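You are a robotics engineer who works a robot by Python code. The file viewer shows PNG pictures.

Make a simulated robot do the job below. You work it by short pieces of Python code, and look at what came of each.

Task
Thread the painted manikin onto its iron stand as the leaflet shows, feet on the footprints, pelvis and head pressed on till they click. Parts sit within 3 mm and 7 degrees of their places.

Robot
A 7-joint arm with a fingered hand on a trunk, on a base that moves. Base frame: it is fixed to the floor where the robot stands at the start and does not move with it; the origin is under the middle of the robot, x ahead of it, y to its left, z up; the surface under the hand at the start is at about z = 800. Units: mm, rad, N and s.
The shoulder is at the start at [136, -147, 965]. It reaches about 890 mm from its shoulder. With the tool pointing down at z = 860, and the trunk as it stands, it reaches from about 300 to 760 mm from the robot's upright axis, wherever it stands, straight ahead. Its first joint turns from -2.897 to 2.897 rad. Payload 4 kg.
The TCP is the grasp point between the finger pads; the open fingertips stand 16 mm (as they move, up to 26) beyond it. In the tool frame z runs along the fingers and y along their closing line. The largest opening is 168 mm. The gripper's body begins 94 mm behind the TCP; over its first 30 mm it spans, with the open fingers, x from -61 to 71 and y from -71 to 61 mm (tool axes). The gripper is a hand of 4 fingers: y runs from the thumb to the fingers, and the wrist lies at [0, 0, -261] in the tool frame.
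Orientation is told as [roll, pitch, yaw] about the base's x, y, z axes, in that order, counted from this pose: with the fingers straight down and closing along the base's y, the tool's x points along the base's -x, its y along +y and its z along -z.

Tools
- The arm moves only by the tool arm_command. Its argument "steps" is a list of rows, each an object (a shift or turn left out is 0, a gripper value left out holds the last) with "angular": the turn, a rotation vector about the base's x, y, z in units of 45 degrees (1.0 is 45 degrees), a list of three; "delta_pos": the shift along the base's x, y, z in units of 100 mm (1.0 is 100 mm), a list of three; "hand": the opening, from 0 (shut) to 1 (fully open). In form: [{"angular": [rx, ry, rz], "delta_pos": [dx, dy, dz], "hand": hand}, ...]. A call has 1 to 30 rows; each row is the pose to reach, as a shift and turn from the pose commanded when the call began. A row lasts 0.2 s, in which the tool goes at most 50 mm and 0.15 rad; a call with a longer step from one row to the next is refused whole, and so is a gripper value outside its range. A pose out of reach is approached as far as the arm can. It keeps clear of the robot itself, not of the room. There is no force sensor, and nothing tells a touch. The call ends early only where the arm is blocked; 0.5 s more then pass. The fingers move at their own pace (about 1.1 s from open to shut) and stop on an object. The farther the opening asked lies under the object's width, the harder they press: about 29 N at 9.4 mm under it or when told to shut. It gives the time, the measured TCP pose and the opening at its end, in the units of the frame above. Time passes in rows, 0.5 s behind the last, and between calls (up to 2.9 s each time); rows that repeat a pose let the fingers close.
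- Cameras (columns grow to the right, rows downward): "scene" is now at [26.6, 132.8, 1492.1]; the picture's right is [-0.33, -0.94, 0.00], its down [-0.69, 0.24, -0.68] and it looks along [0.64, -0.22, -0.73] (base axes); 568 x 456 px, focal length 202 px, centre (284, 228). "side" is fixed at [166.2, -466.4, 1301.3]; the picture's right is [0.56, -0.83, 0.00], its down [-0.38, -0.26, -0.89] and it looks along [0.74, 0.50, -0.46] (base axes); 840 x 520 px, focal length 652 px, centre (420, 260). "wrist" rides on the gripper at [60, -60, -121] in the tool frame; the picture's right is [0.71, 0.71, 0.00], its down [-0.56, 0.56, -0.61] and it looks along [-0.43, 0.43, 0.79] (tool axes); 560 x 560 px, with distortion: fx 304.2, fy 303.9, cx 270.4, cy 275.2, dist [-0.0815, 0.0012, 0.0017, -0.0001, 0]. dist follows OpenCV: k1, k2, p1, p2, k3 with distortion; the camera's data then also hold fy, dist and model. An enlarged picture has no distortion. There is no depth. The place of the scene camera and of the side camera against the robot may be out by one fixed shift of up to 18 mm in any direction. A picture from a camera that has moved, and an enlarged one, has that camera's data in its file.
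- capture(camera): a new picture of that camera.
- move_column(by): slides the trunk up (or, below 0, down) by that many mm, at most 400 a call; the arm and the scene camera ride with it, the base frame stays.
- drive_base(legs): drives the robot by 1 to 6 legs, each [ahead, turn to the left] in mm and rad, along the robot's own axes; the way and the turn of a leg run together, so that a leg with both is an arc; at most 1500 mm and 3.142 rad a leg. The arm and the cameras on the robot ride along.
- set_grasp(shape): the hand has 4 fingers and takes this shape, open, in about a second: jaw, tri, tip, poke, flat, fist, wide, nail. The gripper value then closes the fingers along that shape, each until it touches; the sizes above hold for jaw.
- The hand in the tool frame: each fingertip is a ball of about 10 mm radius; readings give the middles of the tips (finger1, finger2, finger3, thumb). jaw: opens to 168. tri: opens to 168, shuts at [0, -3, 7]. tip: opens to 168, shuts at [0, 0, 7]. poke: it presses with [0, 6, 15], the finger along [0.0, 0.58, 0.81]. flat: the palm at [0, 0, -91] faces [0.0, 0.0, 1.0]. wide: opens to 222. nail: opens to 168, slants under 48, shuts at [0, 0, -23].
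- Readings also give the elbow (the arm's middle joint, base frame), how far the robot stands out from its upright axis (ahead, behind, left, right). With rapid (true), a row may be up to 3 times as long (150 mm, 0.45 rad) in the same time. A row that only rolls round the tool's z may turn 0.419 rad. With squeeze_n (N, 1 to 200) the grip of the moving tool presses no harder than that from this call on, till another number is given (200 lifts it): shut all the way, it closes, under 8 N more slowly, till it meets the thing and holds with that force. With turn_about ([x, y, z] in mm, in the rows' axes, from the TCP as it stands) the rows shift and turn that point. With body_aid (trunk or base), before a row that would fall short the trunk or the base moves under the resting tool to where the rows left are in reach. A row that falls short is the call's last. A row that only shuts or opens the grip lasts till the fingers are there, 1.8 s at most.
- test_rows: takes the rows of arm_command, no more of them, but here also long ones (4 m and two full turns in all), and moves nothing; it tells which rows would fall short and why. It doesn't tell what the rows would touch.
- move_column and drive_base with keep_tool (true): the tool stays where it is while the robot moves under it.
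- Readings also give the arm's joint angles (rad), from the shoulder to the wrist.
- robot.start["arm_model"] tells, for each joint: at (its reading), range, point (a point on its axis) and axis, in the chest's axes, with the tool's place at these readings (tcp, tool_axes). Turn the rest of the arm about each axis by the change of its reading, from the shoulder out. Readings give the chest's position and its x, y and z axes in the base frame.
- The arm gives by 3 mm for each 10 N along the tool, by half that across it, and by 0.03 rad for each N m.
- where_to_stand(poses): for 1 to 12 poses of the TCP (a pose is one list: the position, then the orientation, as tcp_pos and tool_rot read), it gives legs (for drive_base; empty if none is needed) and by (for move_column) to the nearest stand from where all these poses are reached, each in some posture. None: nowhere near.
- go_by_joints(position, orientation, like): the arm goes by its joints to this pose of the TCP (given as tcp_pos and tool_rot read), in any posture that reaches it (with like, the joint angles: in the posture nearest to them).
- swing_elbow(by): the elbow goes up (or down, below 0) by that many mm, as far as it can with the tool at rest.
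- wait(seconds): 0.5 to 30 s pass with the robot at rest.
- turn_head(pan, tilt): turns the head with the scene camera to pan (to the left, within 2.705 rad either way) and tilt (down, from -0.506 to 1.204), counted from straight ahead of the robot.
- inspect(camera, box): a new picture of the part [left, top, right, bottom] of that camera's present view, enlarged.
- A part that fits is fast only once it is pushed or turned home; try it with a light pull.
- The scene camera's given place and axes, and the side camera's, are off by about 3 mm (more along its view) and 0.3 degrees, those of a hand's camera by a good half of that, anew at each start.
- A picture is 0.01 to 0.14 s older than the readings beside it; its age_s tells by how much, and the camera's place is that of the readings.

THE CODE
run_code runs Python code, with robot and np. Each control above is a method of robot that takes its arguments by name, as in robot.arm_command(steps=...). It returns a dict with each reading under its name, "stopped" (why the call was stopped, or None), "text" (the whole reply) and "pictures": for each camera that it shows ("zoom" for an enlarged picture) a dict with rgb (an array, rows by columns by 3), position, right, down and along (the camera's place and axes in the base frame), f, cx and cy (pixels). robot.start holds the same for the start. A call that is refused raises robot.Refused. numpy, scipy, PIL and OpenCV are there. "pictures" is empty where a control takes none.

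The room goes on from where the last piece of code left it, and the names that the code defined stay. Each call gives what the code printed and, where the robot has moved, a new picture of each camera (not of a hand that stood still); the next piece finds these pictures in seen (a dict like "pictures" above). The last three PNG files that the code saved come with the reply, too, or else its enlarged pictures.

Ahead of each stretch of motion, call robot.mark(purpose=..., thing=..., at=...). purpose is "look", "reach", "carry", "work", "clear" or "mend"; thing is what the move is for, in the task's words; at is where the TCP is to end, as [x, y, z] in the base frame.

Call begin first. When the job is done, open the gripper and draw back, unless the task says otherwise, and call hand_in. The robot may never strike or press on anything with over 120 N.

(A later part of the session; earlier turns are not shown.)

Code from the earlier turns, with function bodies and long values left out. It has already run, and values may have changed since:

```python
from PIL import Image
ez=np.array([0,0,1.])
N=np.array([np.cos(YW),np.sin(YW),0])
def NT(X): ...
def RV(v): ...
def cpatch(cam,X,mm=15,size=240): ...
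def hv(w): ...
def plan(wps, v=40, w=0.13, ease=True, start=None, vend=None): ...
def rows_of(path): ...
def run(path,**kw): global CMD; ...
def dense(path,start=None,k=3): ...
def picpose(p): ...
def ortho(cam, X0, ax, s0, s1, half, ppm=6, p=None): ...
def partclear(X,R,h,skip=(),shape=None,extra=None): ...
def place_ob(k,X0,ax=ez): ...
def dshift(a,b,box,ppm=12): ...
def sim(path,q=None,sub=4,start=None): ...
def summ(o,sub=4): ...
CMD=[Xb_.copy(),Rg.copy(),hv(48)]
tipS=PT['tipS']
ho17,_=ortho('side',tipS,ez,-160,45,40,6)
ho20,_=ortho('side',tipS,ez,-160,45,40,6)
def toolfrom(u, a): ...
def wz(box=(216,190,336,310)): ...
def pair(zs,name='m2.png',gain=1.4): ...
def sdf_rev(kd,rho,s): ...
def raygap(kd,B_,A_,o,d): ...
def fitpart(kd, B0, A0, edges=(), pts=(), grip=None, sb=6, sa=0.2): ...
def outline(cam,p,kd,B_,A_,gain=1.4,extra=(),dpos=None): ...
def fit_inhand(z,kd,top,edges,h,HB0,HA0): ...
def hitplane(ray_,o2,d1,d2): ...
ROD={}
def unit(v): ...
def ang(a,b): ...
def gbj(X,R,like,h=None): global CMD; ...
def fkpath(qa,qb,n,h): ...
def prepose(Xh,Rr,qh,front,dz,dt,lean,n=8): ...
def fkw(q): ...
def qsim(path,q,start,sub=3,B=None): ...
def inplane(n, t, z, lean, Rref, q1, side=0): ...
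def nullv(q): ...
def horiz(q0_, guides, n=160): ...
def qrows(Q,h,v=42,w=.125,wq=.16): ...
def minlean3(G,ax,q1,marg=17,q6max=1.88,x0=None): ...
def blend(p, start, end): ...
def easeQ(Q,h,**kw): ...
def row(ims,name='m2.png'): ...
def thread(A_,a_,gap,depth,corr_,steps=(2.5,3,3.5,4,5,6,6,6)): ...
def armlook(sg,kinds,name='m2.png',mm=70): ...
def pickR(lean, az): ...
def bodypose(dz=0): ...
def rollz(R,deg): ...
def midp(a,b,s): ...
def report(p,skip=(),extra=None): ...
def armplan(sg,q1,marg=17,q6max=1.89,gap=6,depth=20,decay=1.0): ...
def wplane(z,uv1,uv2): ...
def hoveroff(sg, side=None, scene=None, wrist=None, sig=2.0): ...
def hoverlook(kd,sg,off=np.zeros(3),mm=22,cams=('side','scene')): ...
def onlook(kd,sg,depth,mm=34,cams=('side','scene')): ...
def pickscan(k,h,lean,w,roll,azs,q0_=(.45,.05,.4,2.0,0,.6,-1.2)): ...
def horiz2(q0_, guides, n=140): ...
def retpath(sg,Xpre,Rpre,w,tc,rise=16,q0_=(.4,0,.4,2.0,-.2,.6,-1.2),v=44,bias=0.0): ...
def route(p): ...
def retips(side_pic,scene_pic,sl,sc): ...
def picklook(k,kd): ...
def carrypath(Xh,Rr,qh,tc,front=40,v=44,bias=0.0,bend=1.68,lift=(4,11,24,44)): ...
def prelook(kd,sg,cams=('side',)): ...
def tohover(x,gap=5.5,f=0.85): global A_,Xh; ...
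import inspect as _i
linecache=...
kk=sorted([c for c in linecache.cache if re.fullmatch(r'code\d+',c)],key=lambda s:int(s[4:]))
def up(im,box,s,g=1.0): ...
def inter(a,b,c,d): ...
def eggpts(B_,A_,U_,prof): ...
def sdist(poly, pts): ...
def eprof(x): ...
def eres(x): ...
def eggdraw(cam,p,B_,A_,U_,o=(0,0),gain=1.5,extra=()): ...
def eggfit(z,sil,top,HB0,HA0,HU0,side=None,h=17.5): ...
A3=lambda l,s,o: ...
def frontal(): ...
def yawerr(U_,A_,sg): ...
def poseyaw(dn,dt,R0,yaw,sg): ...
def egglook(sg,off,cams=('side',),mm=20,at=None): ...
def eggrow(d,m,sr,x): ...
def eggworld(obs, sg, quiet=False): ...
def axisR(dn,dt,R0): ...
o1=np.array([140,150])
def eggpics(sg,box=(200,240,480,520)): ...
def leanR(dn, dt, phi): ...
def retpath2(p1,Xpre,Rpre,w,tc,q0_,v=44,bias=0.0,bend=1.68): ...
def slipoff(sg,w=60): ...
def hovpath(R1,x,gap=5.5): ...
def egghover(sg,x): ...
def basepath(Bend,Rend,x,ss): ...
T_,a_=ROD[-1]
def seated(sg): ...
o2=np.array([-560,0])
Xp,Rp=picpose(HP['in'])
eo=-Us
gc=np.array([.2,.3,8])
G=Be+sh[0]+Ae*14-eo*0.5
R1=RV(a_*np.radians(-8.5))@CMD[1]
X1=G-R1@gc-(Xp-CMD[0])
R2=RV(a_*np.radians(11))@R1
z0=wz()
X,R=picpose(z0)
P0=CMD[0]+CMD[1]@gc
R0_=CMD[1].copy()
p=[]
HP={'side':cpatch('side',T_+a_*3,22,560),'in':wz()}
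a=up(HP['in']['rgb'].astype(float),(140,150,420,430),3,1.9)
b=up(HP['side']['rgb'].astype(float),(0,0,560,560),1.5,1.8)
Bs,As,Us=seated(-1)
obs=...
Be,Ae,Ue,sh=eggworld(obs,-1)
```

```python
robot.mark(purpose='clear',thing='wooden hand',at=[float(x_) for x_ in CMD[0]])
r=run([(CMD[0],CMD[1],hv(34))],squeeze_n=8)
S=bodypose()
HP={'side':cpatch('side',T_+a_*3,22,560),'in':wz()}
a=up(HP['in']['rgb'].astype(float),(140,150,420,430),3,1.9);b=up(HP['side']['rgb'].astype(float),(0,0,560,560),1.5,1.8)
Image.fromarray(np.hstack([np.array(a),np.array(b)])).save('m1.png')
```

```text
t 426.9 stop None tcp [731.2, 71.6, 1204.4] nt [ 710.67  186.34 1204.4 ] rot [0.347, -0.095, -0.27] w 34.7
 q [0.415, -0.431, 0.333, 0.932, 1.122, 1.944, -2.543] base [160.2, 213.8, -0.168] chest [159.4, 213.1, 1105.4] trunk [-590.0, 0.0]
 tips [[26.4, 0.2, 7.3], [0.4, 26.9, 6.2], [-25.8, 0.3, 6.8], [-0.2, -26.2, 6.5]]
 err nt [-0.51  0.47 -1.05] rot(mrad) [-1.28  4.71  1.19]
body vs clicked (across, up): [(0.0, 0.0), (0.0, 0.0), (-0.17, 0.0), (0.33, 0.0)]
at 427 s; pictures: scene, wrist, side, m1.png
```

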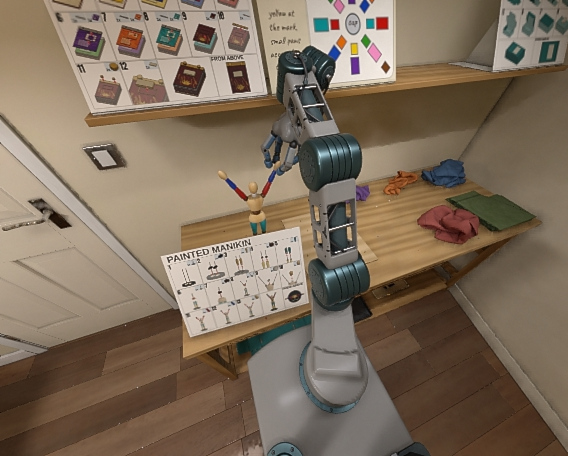

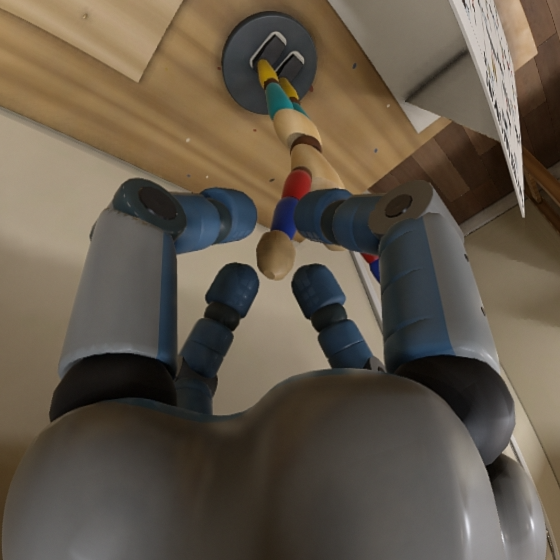

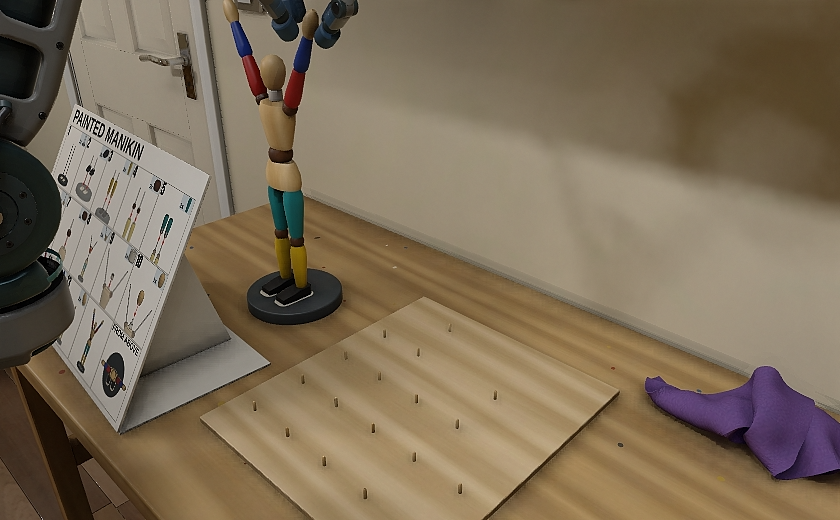

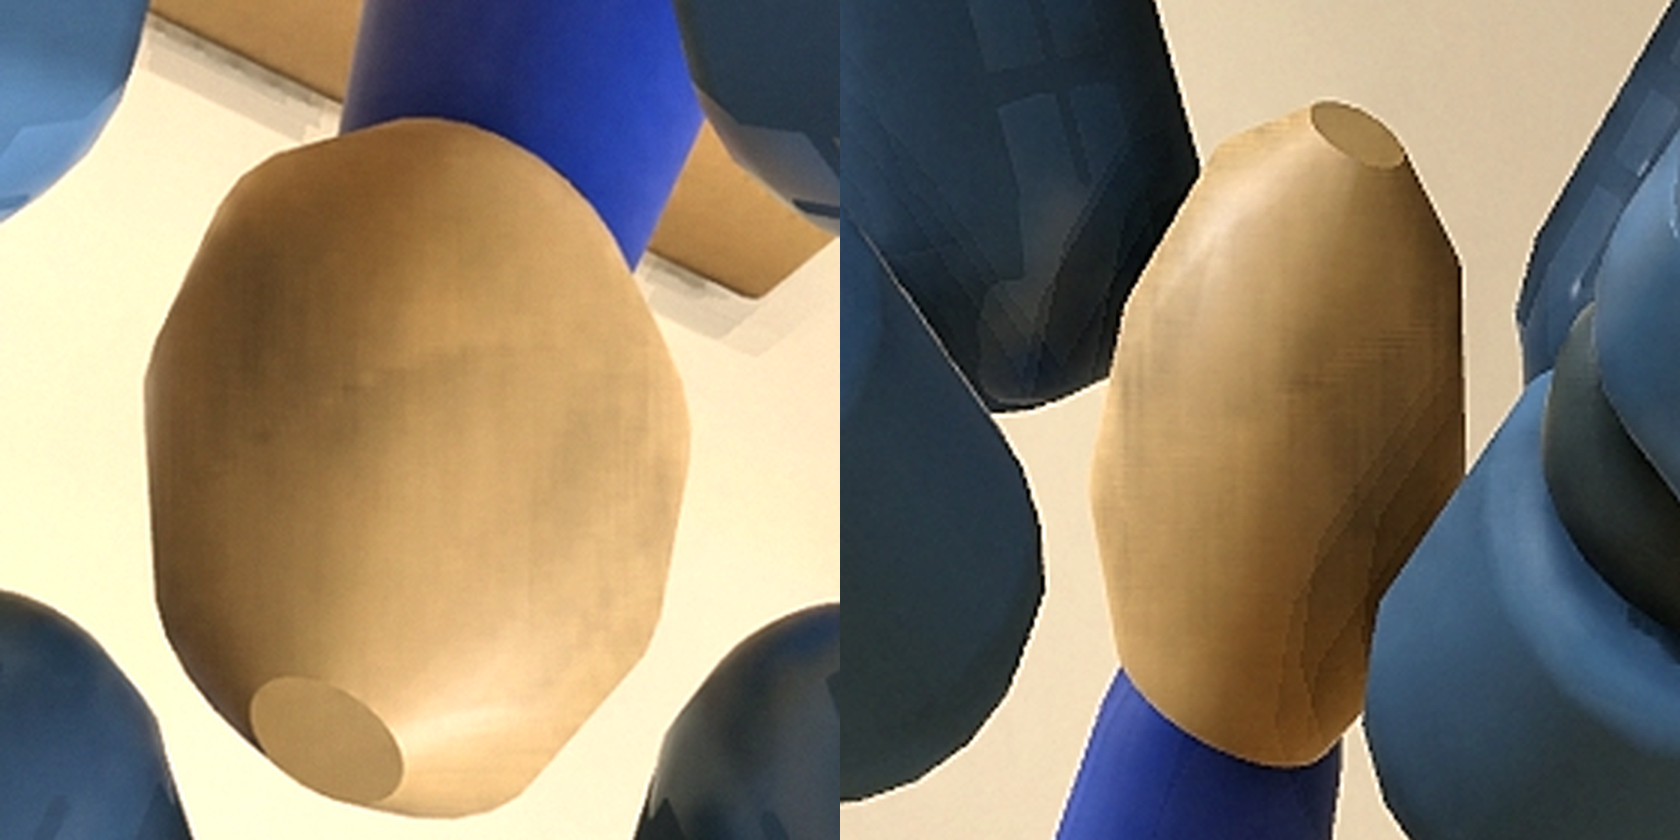

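```python
obs=[dict(cam='wrist',p=HP['in'],sil=A3([(240,178),(275,155),(340,135),(425,117),(500,135),(570,183),(620,248),(655,320),(685,385),(691,440),(676,530),(660,610),(648,650),(590,715),(530,787),(490,812),(440,818),(380,808),(310,792),(262,755),(205,695),(168,640),(155,590),(150,490),(144,390),(158,338),(198,258)],3,o1),top=A3([(249,715),(262,686),(298,676),(345,687),(385,718),(404,757),(396,790),(360,801),(310,790),(266,757)],3,o1)),
 dict(cam='side',p=HP['side'],sil=A3([(1308,107),(1262,125),(1215,146),(1170,222),(1125,300),(1108,390),(1091,485),(1105,580),(1121,667),(1160,716),(1220,750),(1285,767),(1325,755),(1360,715),(1405,150),(1435,210),(1462,268),(1464,370),(1466,460)],1.5,o2),top=A3([(1310,112),(1328,100),(1363,107),(1393,130),(1404,155),(1387,168),(1353,161),(1322,138)],1.5,o2))]
Be,Ae,Ue,sh=eggworld(obs,-1);BeR,AeR=Be+sh[1],Ae
Z1=robot.inspect(camera='side',box=[225,80,365,215])['pictures']['zoom'];Z2=robot.inspect(camera='side',box=[225,200,365,335])['pictures']['zoom']
Image.fromarray(np.clip(np.vstack([Z1['rgb'],Z2['rgb']])*1.4,0,255).astype(np.uint8)).save('m1.png')
Z3=wz((200,0,360,160));Image.fromarray(np.clip(Z3['rgb']*1.5,0,255).astype(np.uint8)).resize((1000,1000),Image.LANCZOS).save('m3.png')
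```

```text
cost 39.3 n 76 tilt 1.0 (outward 0.8, backward -0.6) yaw 4.0 base off (out,back,up) [ 2.7 -0.7  1.9] sd [0.2 0.3 0.6] shifts [array([1. , 0.7, 0.5]), array([-1.2, -1.5, -0.4])]
at 427 s; pictures: m2.png, m1.png, m3.png
```

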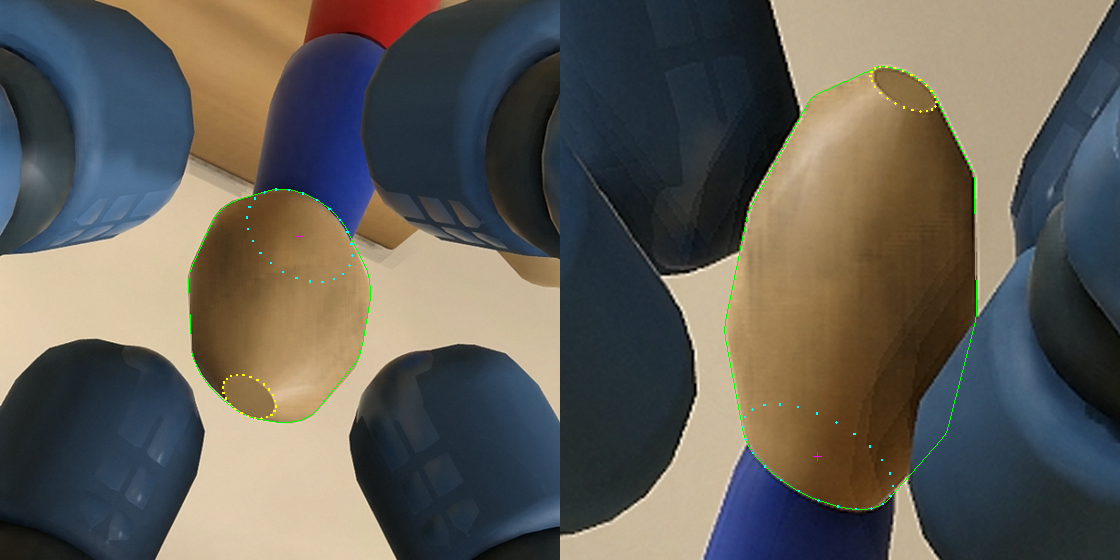

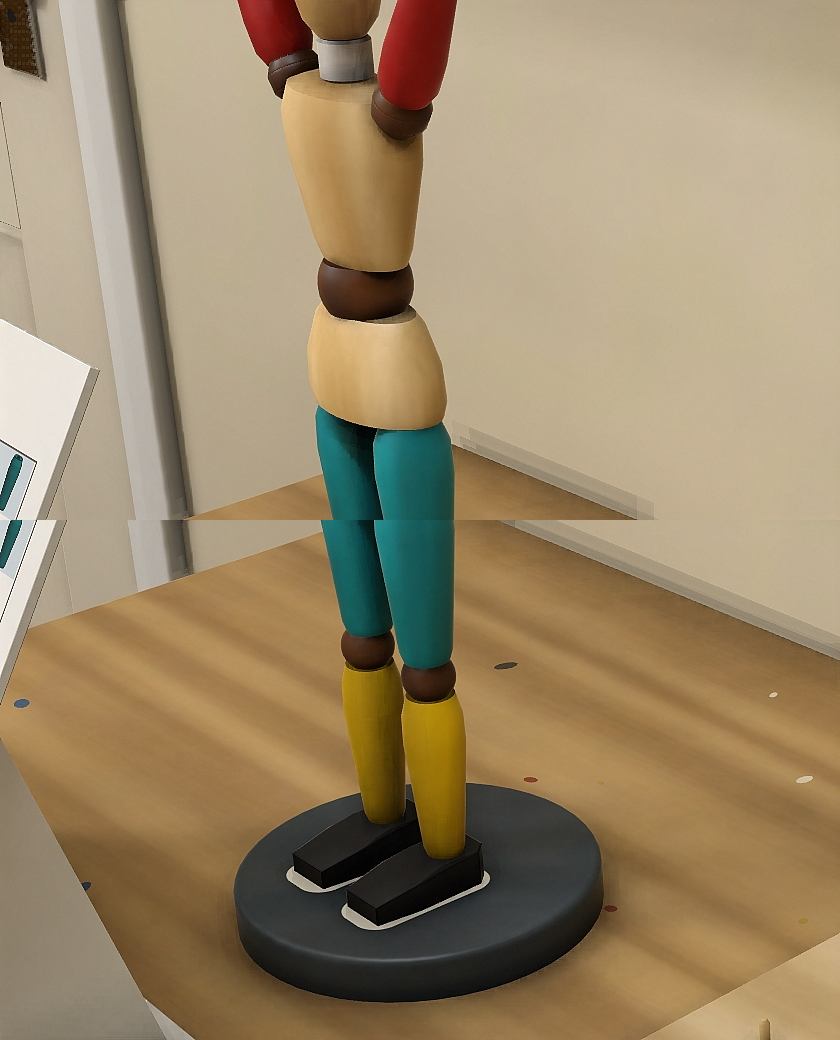

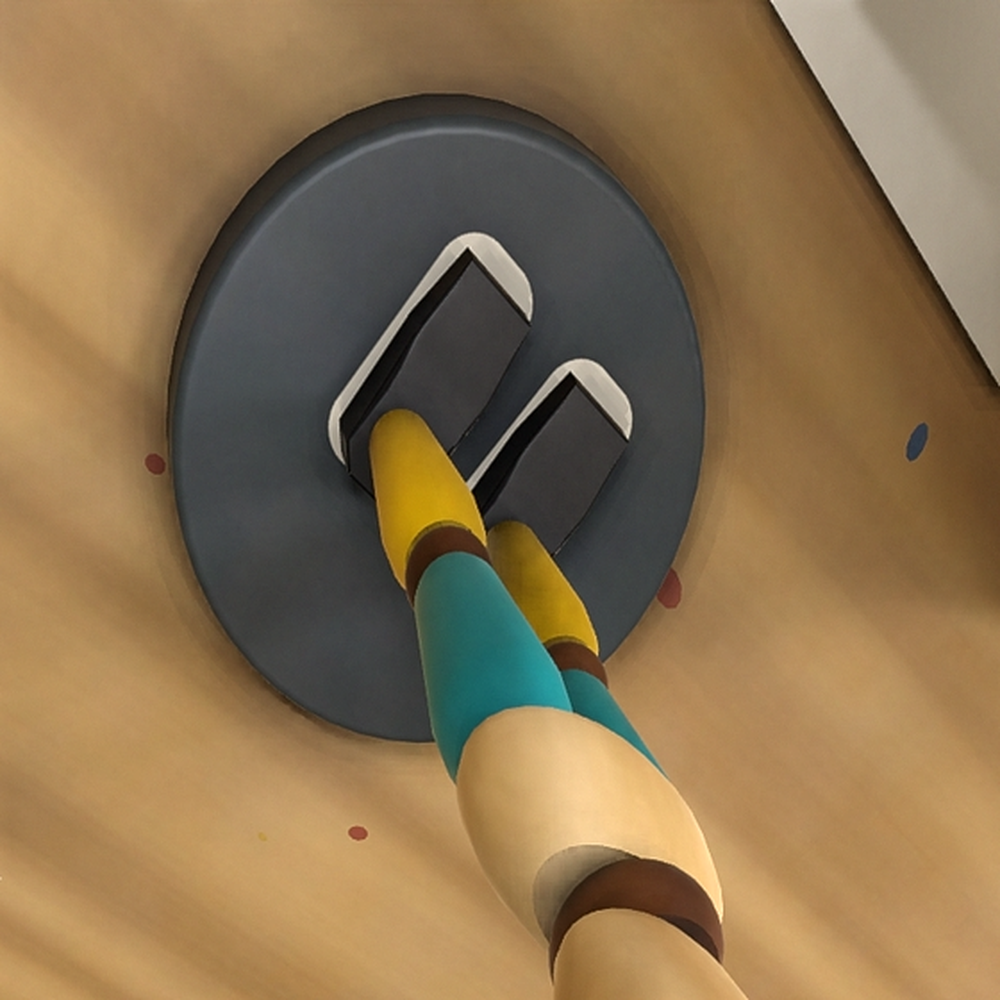

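```python
place_ob('handL',seated(-1)[0]-Us*1.0,AeR)
c=tuple(CMD);w_=-NT(c[1][:,2]);Rf=lambda d,e=0:axisR(w_[0]-d,w_[1]+e,c[1])
p=[(c[0]+a_*5,Rf(.005),hv(48)),(c[0]+a_*15-N*3,Rf(.025,.005),hv(62)),(c[0]+a_*27-N*11,Rf(.045,.02),hv(70)),(c[0]+a_*36-N*28,Rf(.055,.04),hv(74)),(c[0]+a_*40-N*58,Rf(.06,.06),hv(76)),(c[0]+a_*41-N*96,Rf(.06,.08),hv(78)),(c[0]+a_*41-N*130,Rf(.06,.095),hv(80)),(c[0]+a_*41-N*150,Rf(.06,.1),hv(80))]
report(p);print([partclear(*p_)[0] for p_ in dense(p)[::2]]);print(robot.test_rows(steps=rows_of(p))['text'][:200])
```

```text
8 mm [5, 10, 15, 19, 30, 38, 34, 20] rot max 0.025
 tilt 0.01 step 0.16 err 0.1 end [ 0.46 -0.51 -0.31  1.52  0.99  1.85 -2.36]
 tilt -0.01 step 0.16 err 0.1 end [ 0.44 -0.5  -0.33  1.53  0.93  1.84 -2.31]
shelf 18 hand err 0.2 maxstep 0.16 q5 [0.96 1.12] q6max 1.95 qend [ 0.45 -0.5  -0.32  1.53  0.96  1.84 -2.33]
rows 8 min shelf (19, 'hand') min leaflet (88, 'l1') max ik err 0.2 q end [ 0.45 -0.51 -0.32  1.52  0.96  1.84 -2.33]
parts clear 6.8 handLp [711, 185, 1207]
[6.8, 11.5, 17.3, 21.3, 23.4, 20.8, 19.1, 22.5, 34.7, 52.6, 71.7, 83.8]
every row is in reach
fingertips at the last pose, as now bent (base frame): [[557.0, 85.0, 1231.0], [588.0, 103.0, 1243.0], [606.0, 70.0, 1239.0], [575.0, 53.0, 1229.0]]
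at 427 s; pictures: scene, wrist, side
```

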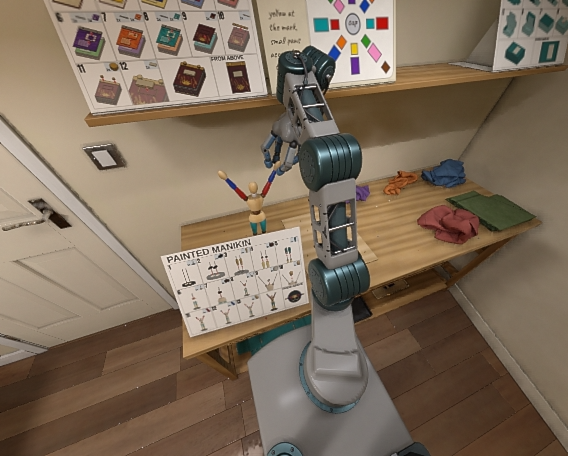

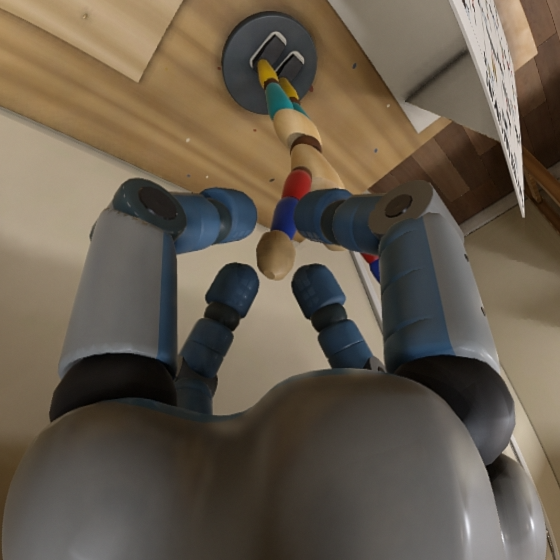

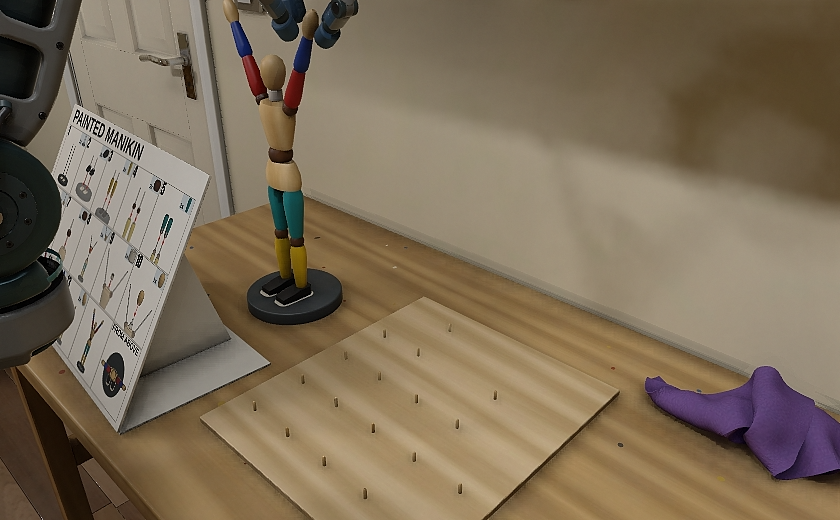

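```python
robot.mark(purpose='clear',thing='manikin',at=[float(x_) for x_ in p[-1][0]])
r=run(p)
S=bodypose()
zs=robot.inspect(camera='side',box=[200,0,360,130])['pictures']['zoom'];Image.fromarray(np.clip(zs['rgb']*1.4,0,255).astype(np.uint8)).save('m3.png')
ZS3=robot.inspect(camera='scene',box=[210,150,300,240])['pictures']['zoom'];Image.fromarray(np.clip(ZS3['rgb']*1.2,0,255).astype(np.uint8)).resize((1136,912),Image.LANCZOS).save('m2.png')
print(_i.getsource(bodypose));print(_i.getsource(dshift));print(type(ho20),type(ho17))
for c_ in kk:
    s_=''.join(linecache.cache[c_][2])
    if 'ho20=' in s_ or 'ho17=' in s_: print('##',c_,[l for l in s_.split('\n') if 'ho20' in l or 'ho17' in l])
```

```text
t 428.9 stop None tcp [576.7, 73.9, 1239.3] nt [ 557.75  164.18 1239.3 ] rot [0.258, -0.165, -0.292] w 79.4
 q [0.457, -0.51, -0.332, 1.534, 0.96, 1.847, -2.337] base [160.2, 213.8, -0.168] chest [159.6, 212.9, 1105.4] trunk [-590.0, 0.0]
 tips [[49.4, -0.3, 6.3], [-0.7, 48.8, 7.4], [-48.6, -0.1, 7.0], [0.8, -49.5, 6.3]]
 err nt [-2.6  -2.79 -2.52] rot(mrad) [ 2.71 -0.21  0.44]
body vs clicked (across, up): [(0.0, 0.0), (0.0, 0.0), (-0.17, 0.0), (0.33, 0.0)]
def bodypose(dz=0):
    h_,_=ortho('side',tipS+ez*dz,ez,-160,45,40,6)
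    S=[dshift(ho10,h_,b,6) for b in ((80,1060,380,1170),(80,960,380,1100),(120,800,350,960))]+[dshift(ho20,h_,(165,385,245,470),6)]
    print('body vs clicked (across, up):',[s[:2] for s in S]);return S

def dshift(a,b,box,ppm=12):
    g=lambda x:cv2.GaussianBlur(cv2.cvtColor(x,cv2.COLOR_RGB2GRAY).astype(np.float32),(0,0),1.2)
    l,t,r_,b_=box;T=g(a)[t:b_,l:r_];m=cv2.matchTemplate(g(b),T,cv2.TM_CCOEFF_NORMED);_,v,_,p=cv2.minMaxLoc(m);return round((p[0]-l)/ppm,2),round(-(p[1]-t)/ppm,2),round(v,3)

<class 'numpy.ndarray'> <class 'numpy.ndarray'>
at 429 s; pictures: scene, wrist, side, m3.png, m2.png
```

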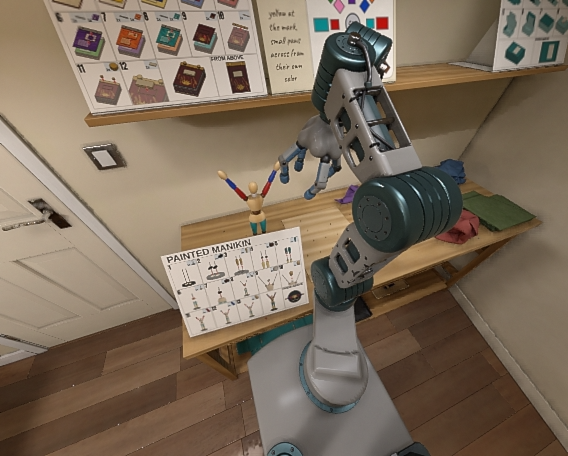

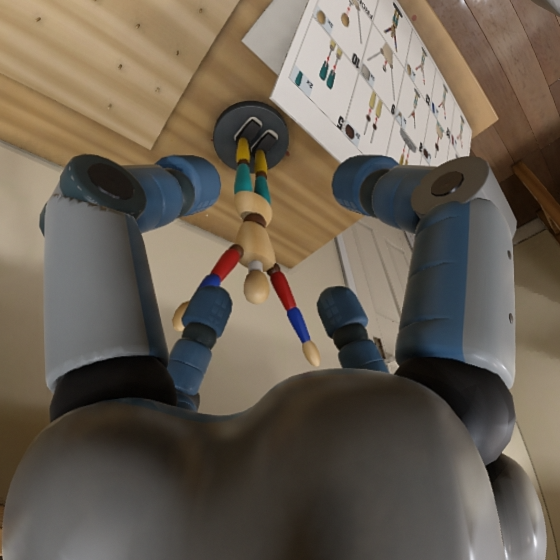

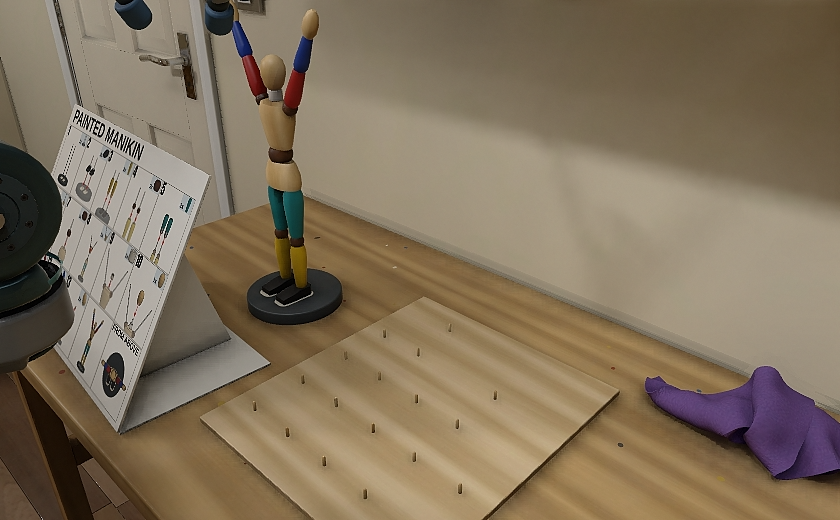

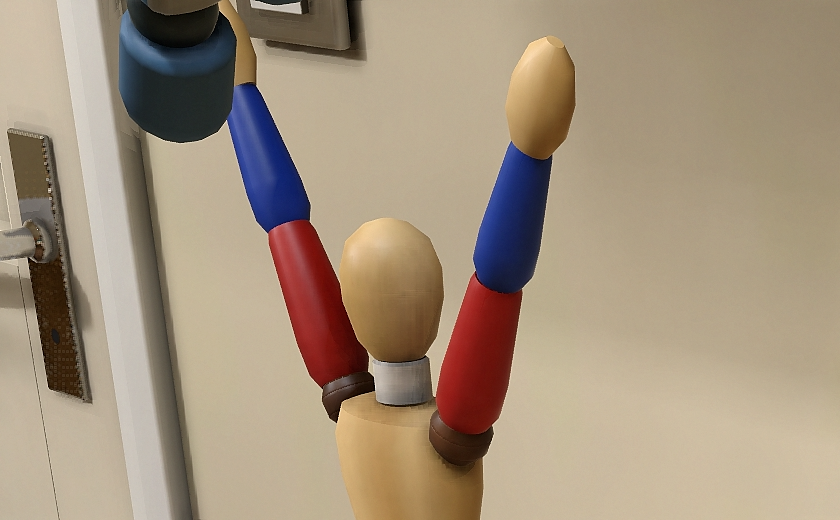

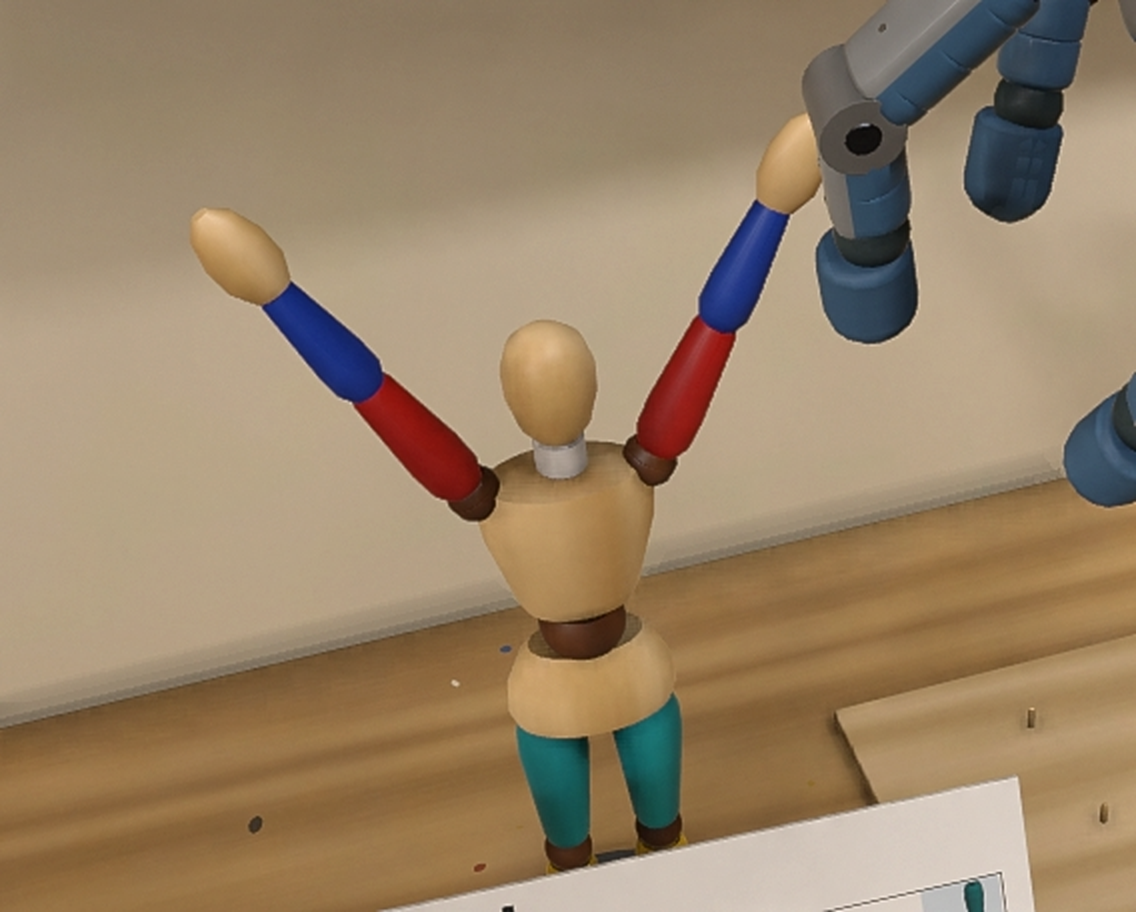

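```python
h_,_=ortho('side',tipS,ez,-160,45,40,6)
for nm,ref in (('ho20',ho20),('ho17',ho17)):
    print(nm,ref.shape,h_.shape,'chin',dshift(ref,h_,(235,330,290,400),6),'neck',dshift(ref,h_,(165,385,245,470),6))
Image.fromarray(np.clip(np.hstack([ho17[80:520],ho20[80:520],h_[80:520]])*1.4,0,255).astype(np.uint8)).save('m1.png')
TL,aL=ROD[1];HP={'wrist':cpatch('wrist',TL+aL*4,22,560),'scene':cpatch('scene',TL+aL*4,22,560)};Bs,As,Us=seated(1)
row([eggdraw(c,HP[c],Bs,As,Us,gain=1.2) for c in HP])
```

```text
ho20 (1230, 480, 3) (1230, 480, 3) chin (0.17, 0.0, 0.899) neck (0.33, 0.0, 0.679)
ho17 (1230, 480, 3) (1230, 480, 3) chin (0.17, 0.17, 0.888) neck (0.5, 0.0, 0.874)
at 429 s; pictures: m1.png, m2.png
```

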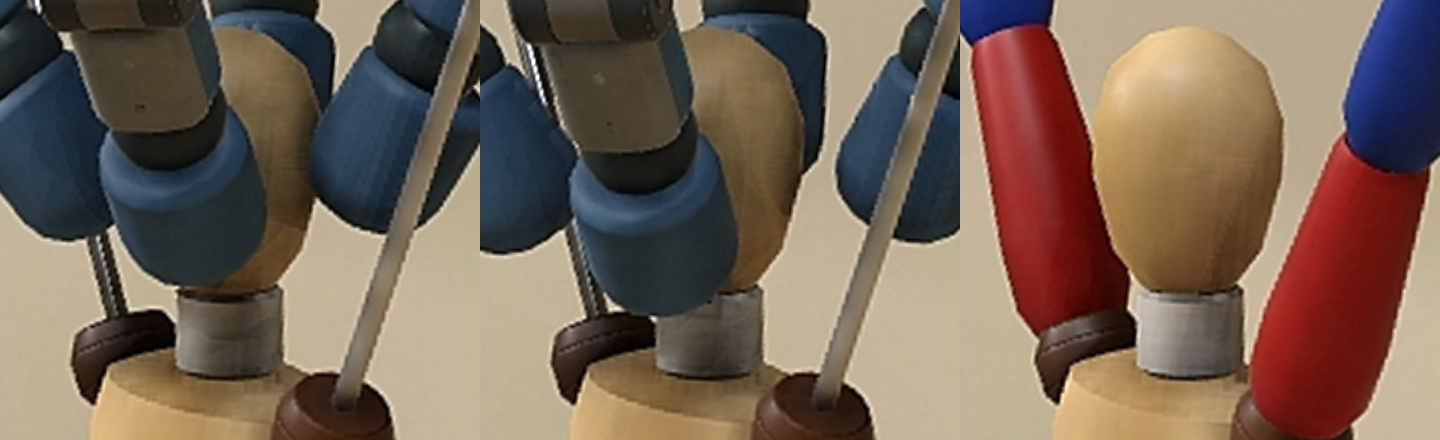

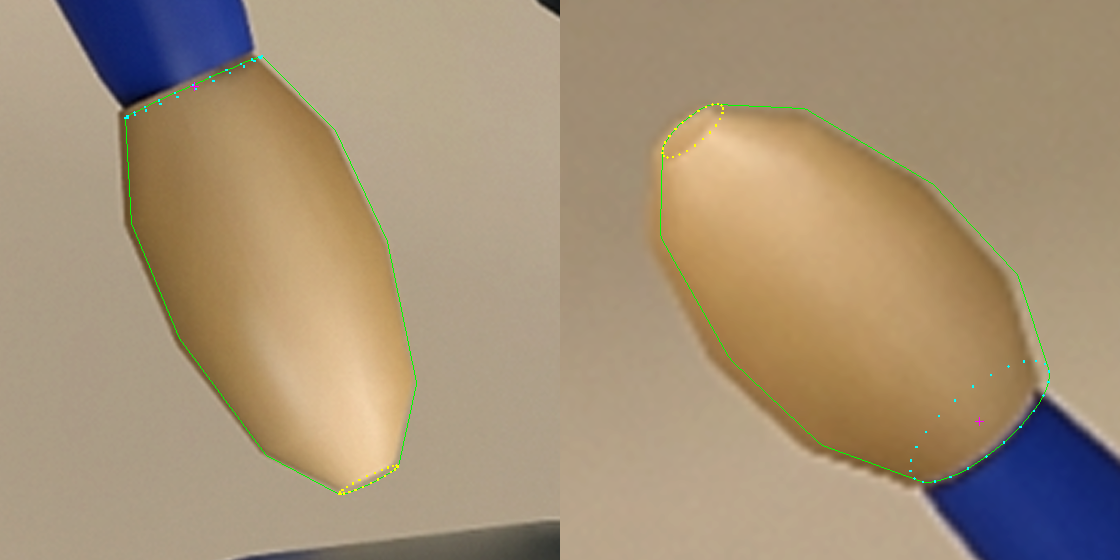

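Request:
hand_in()

```text
Handed in.
```

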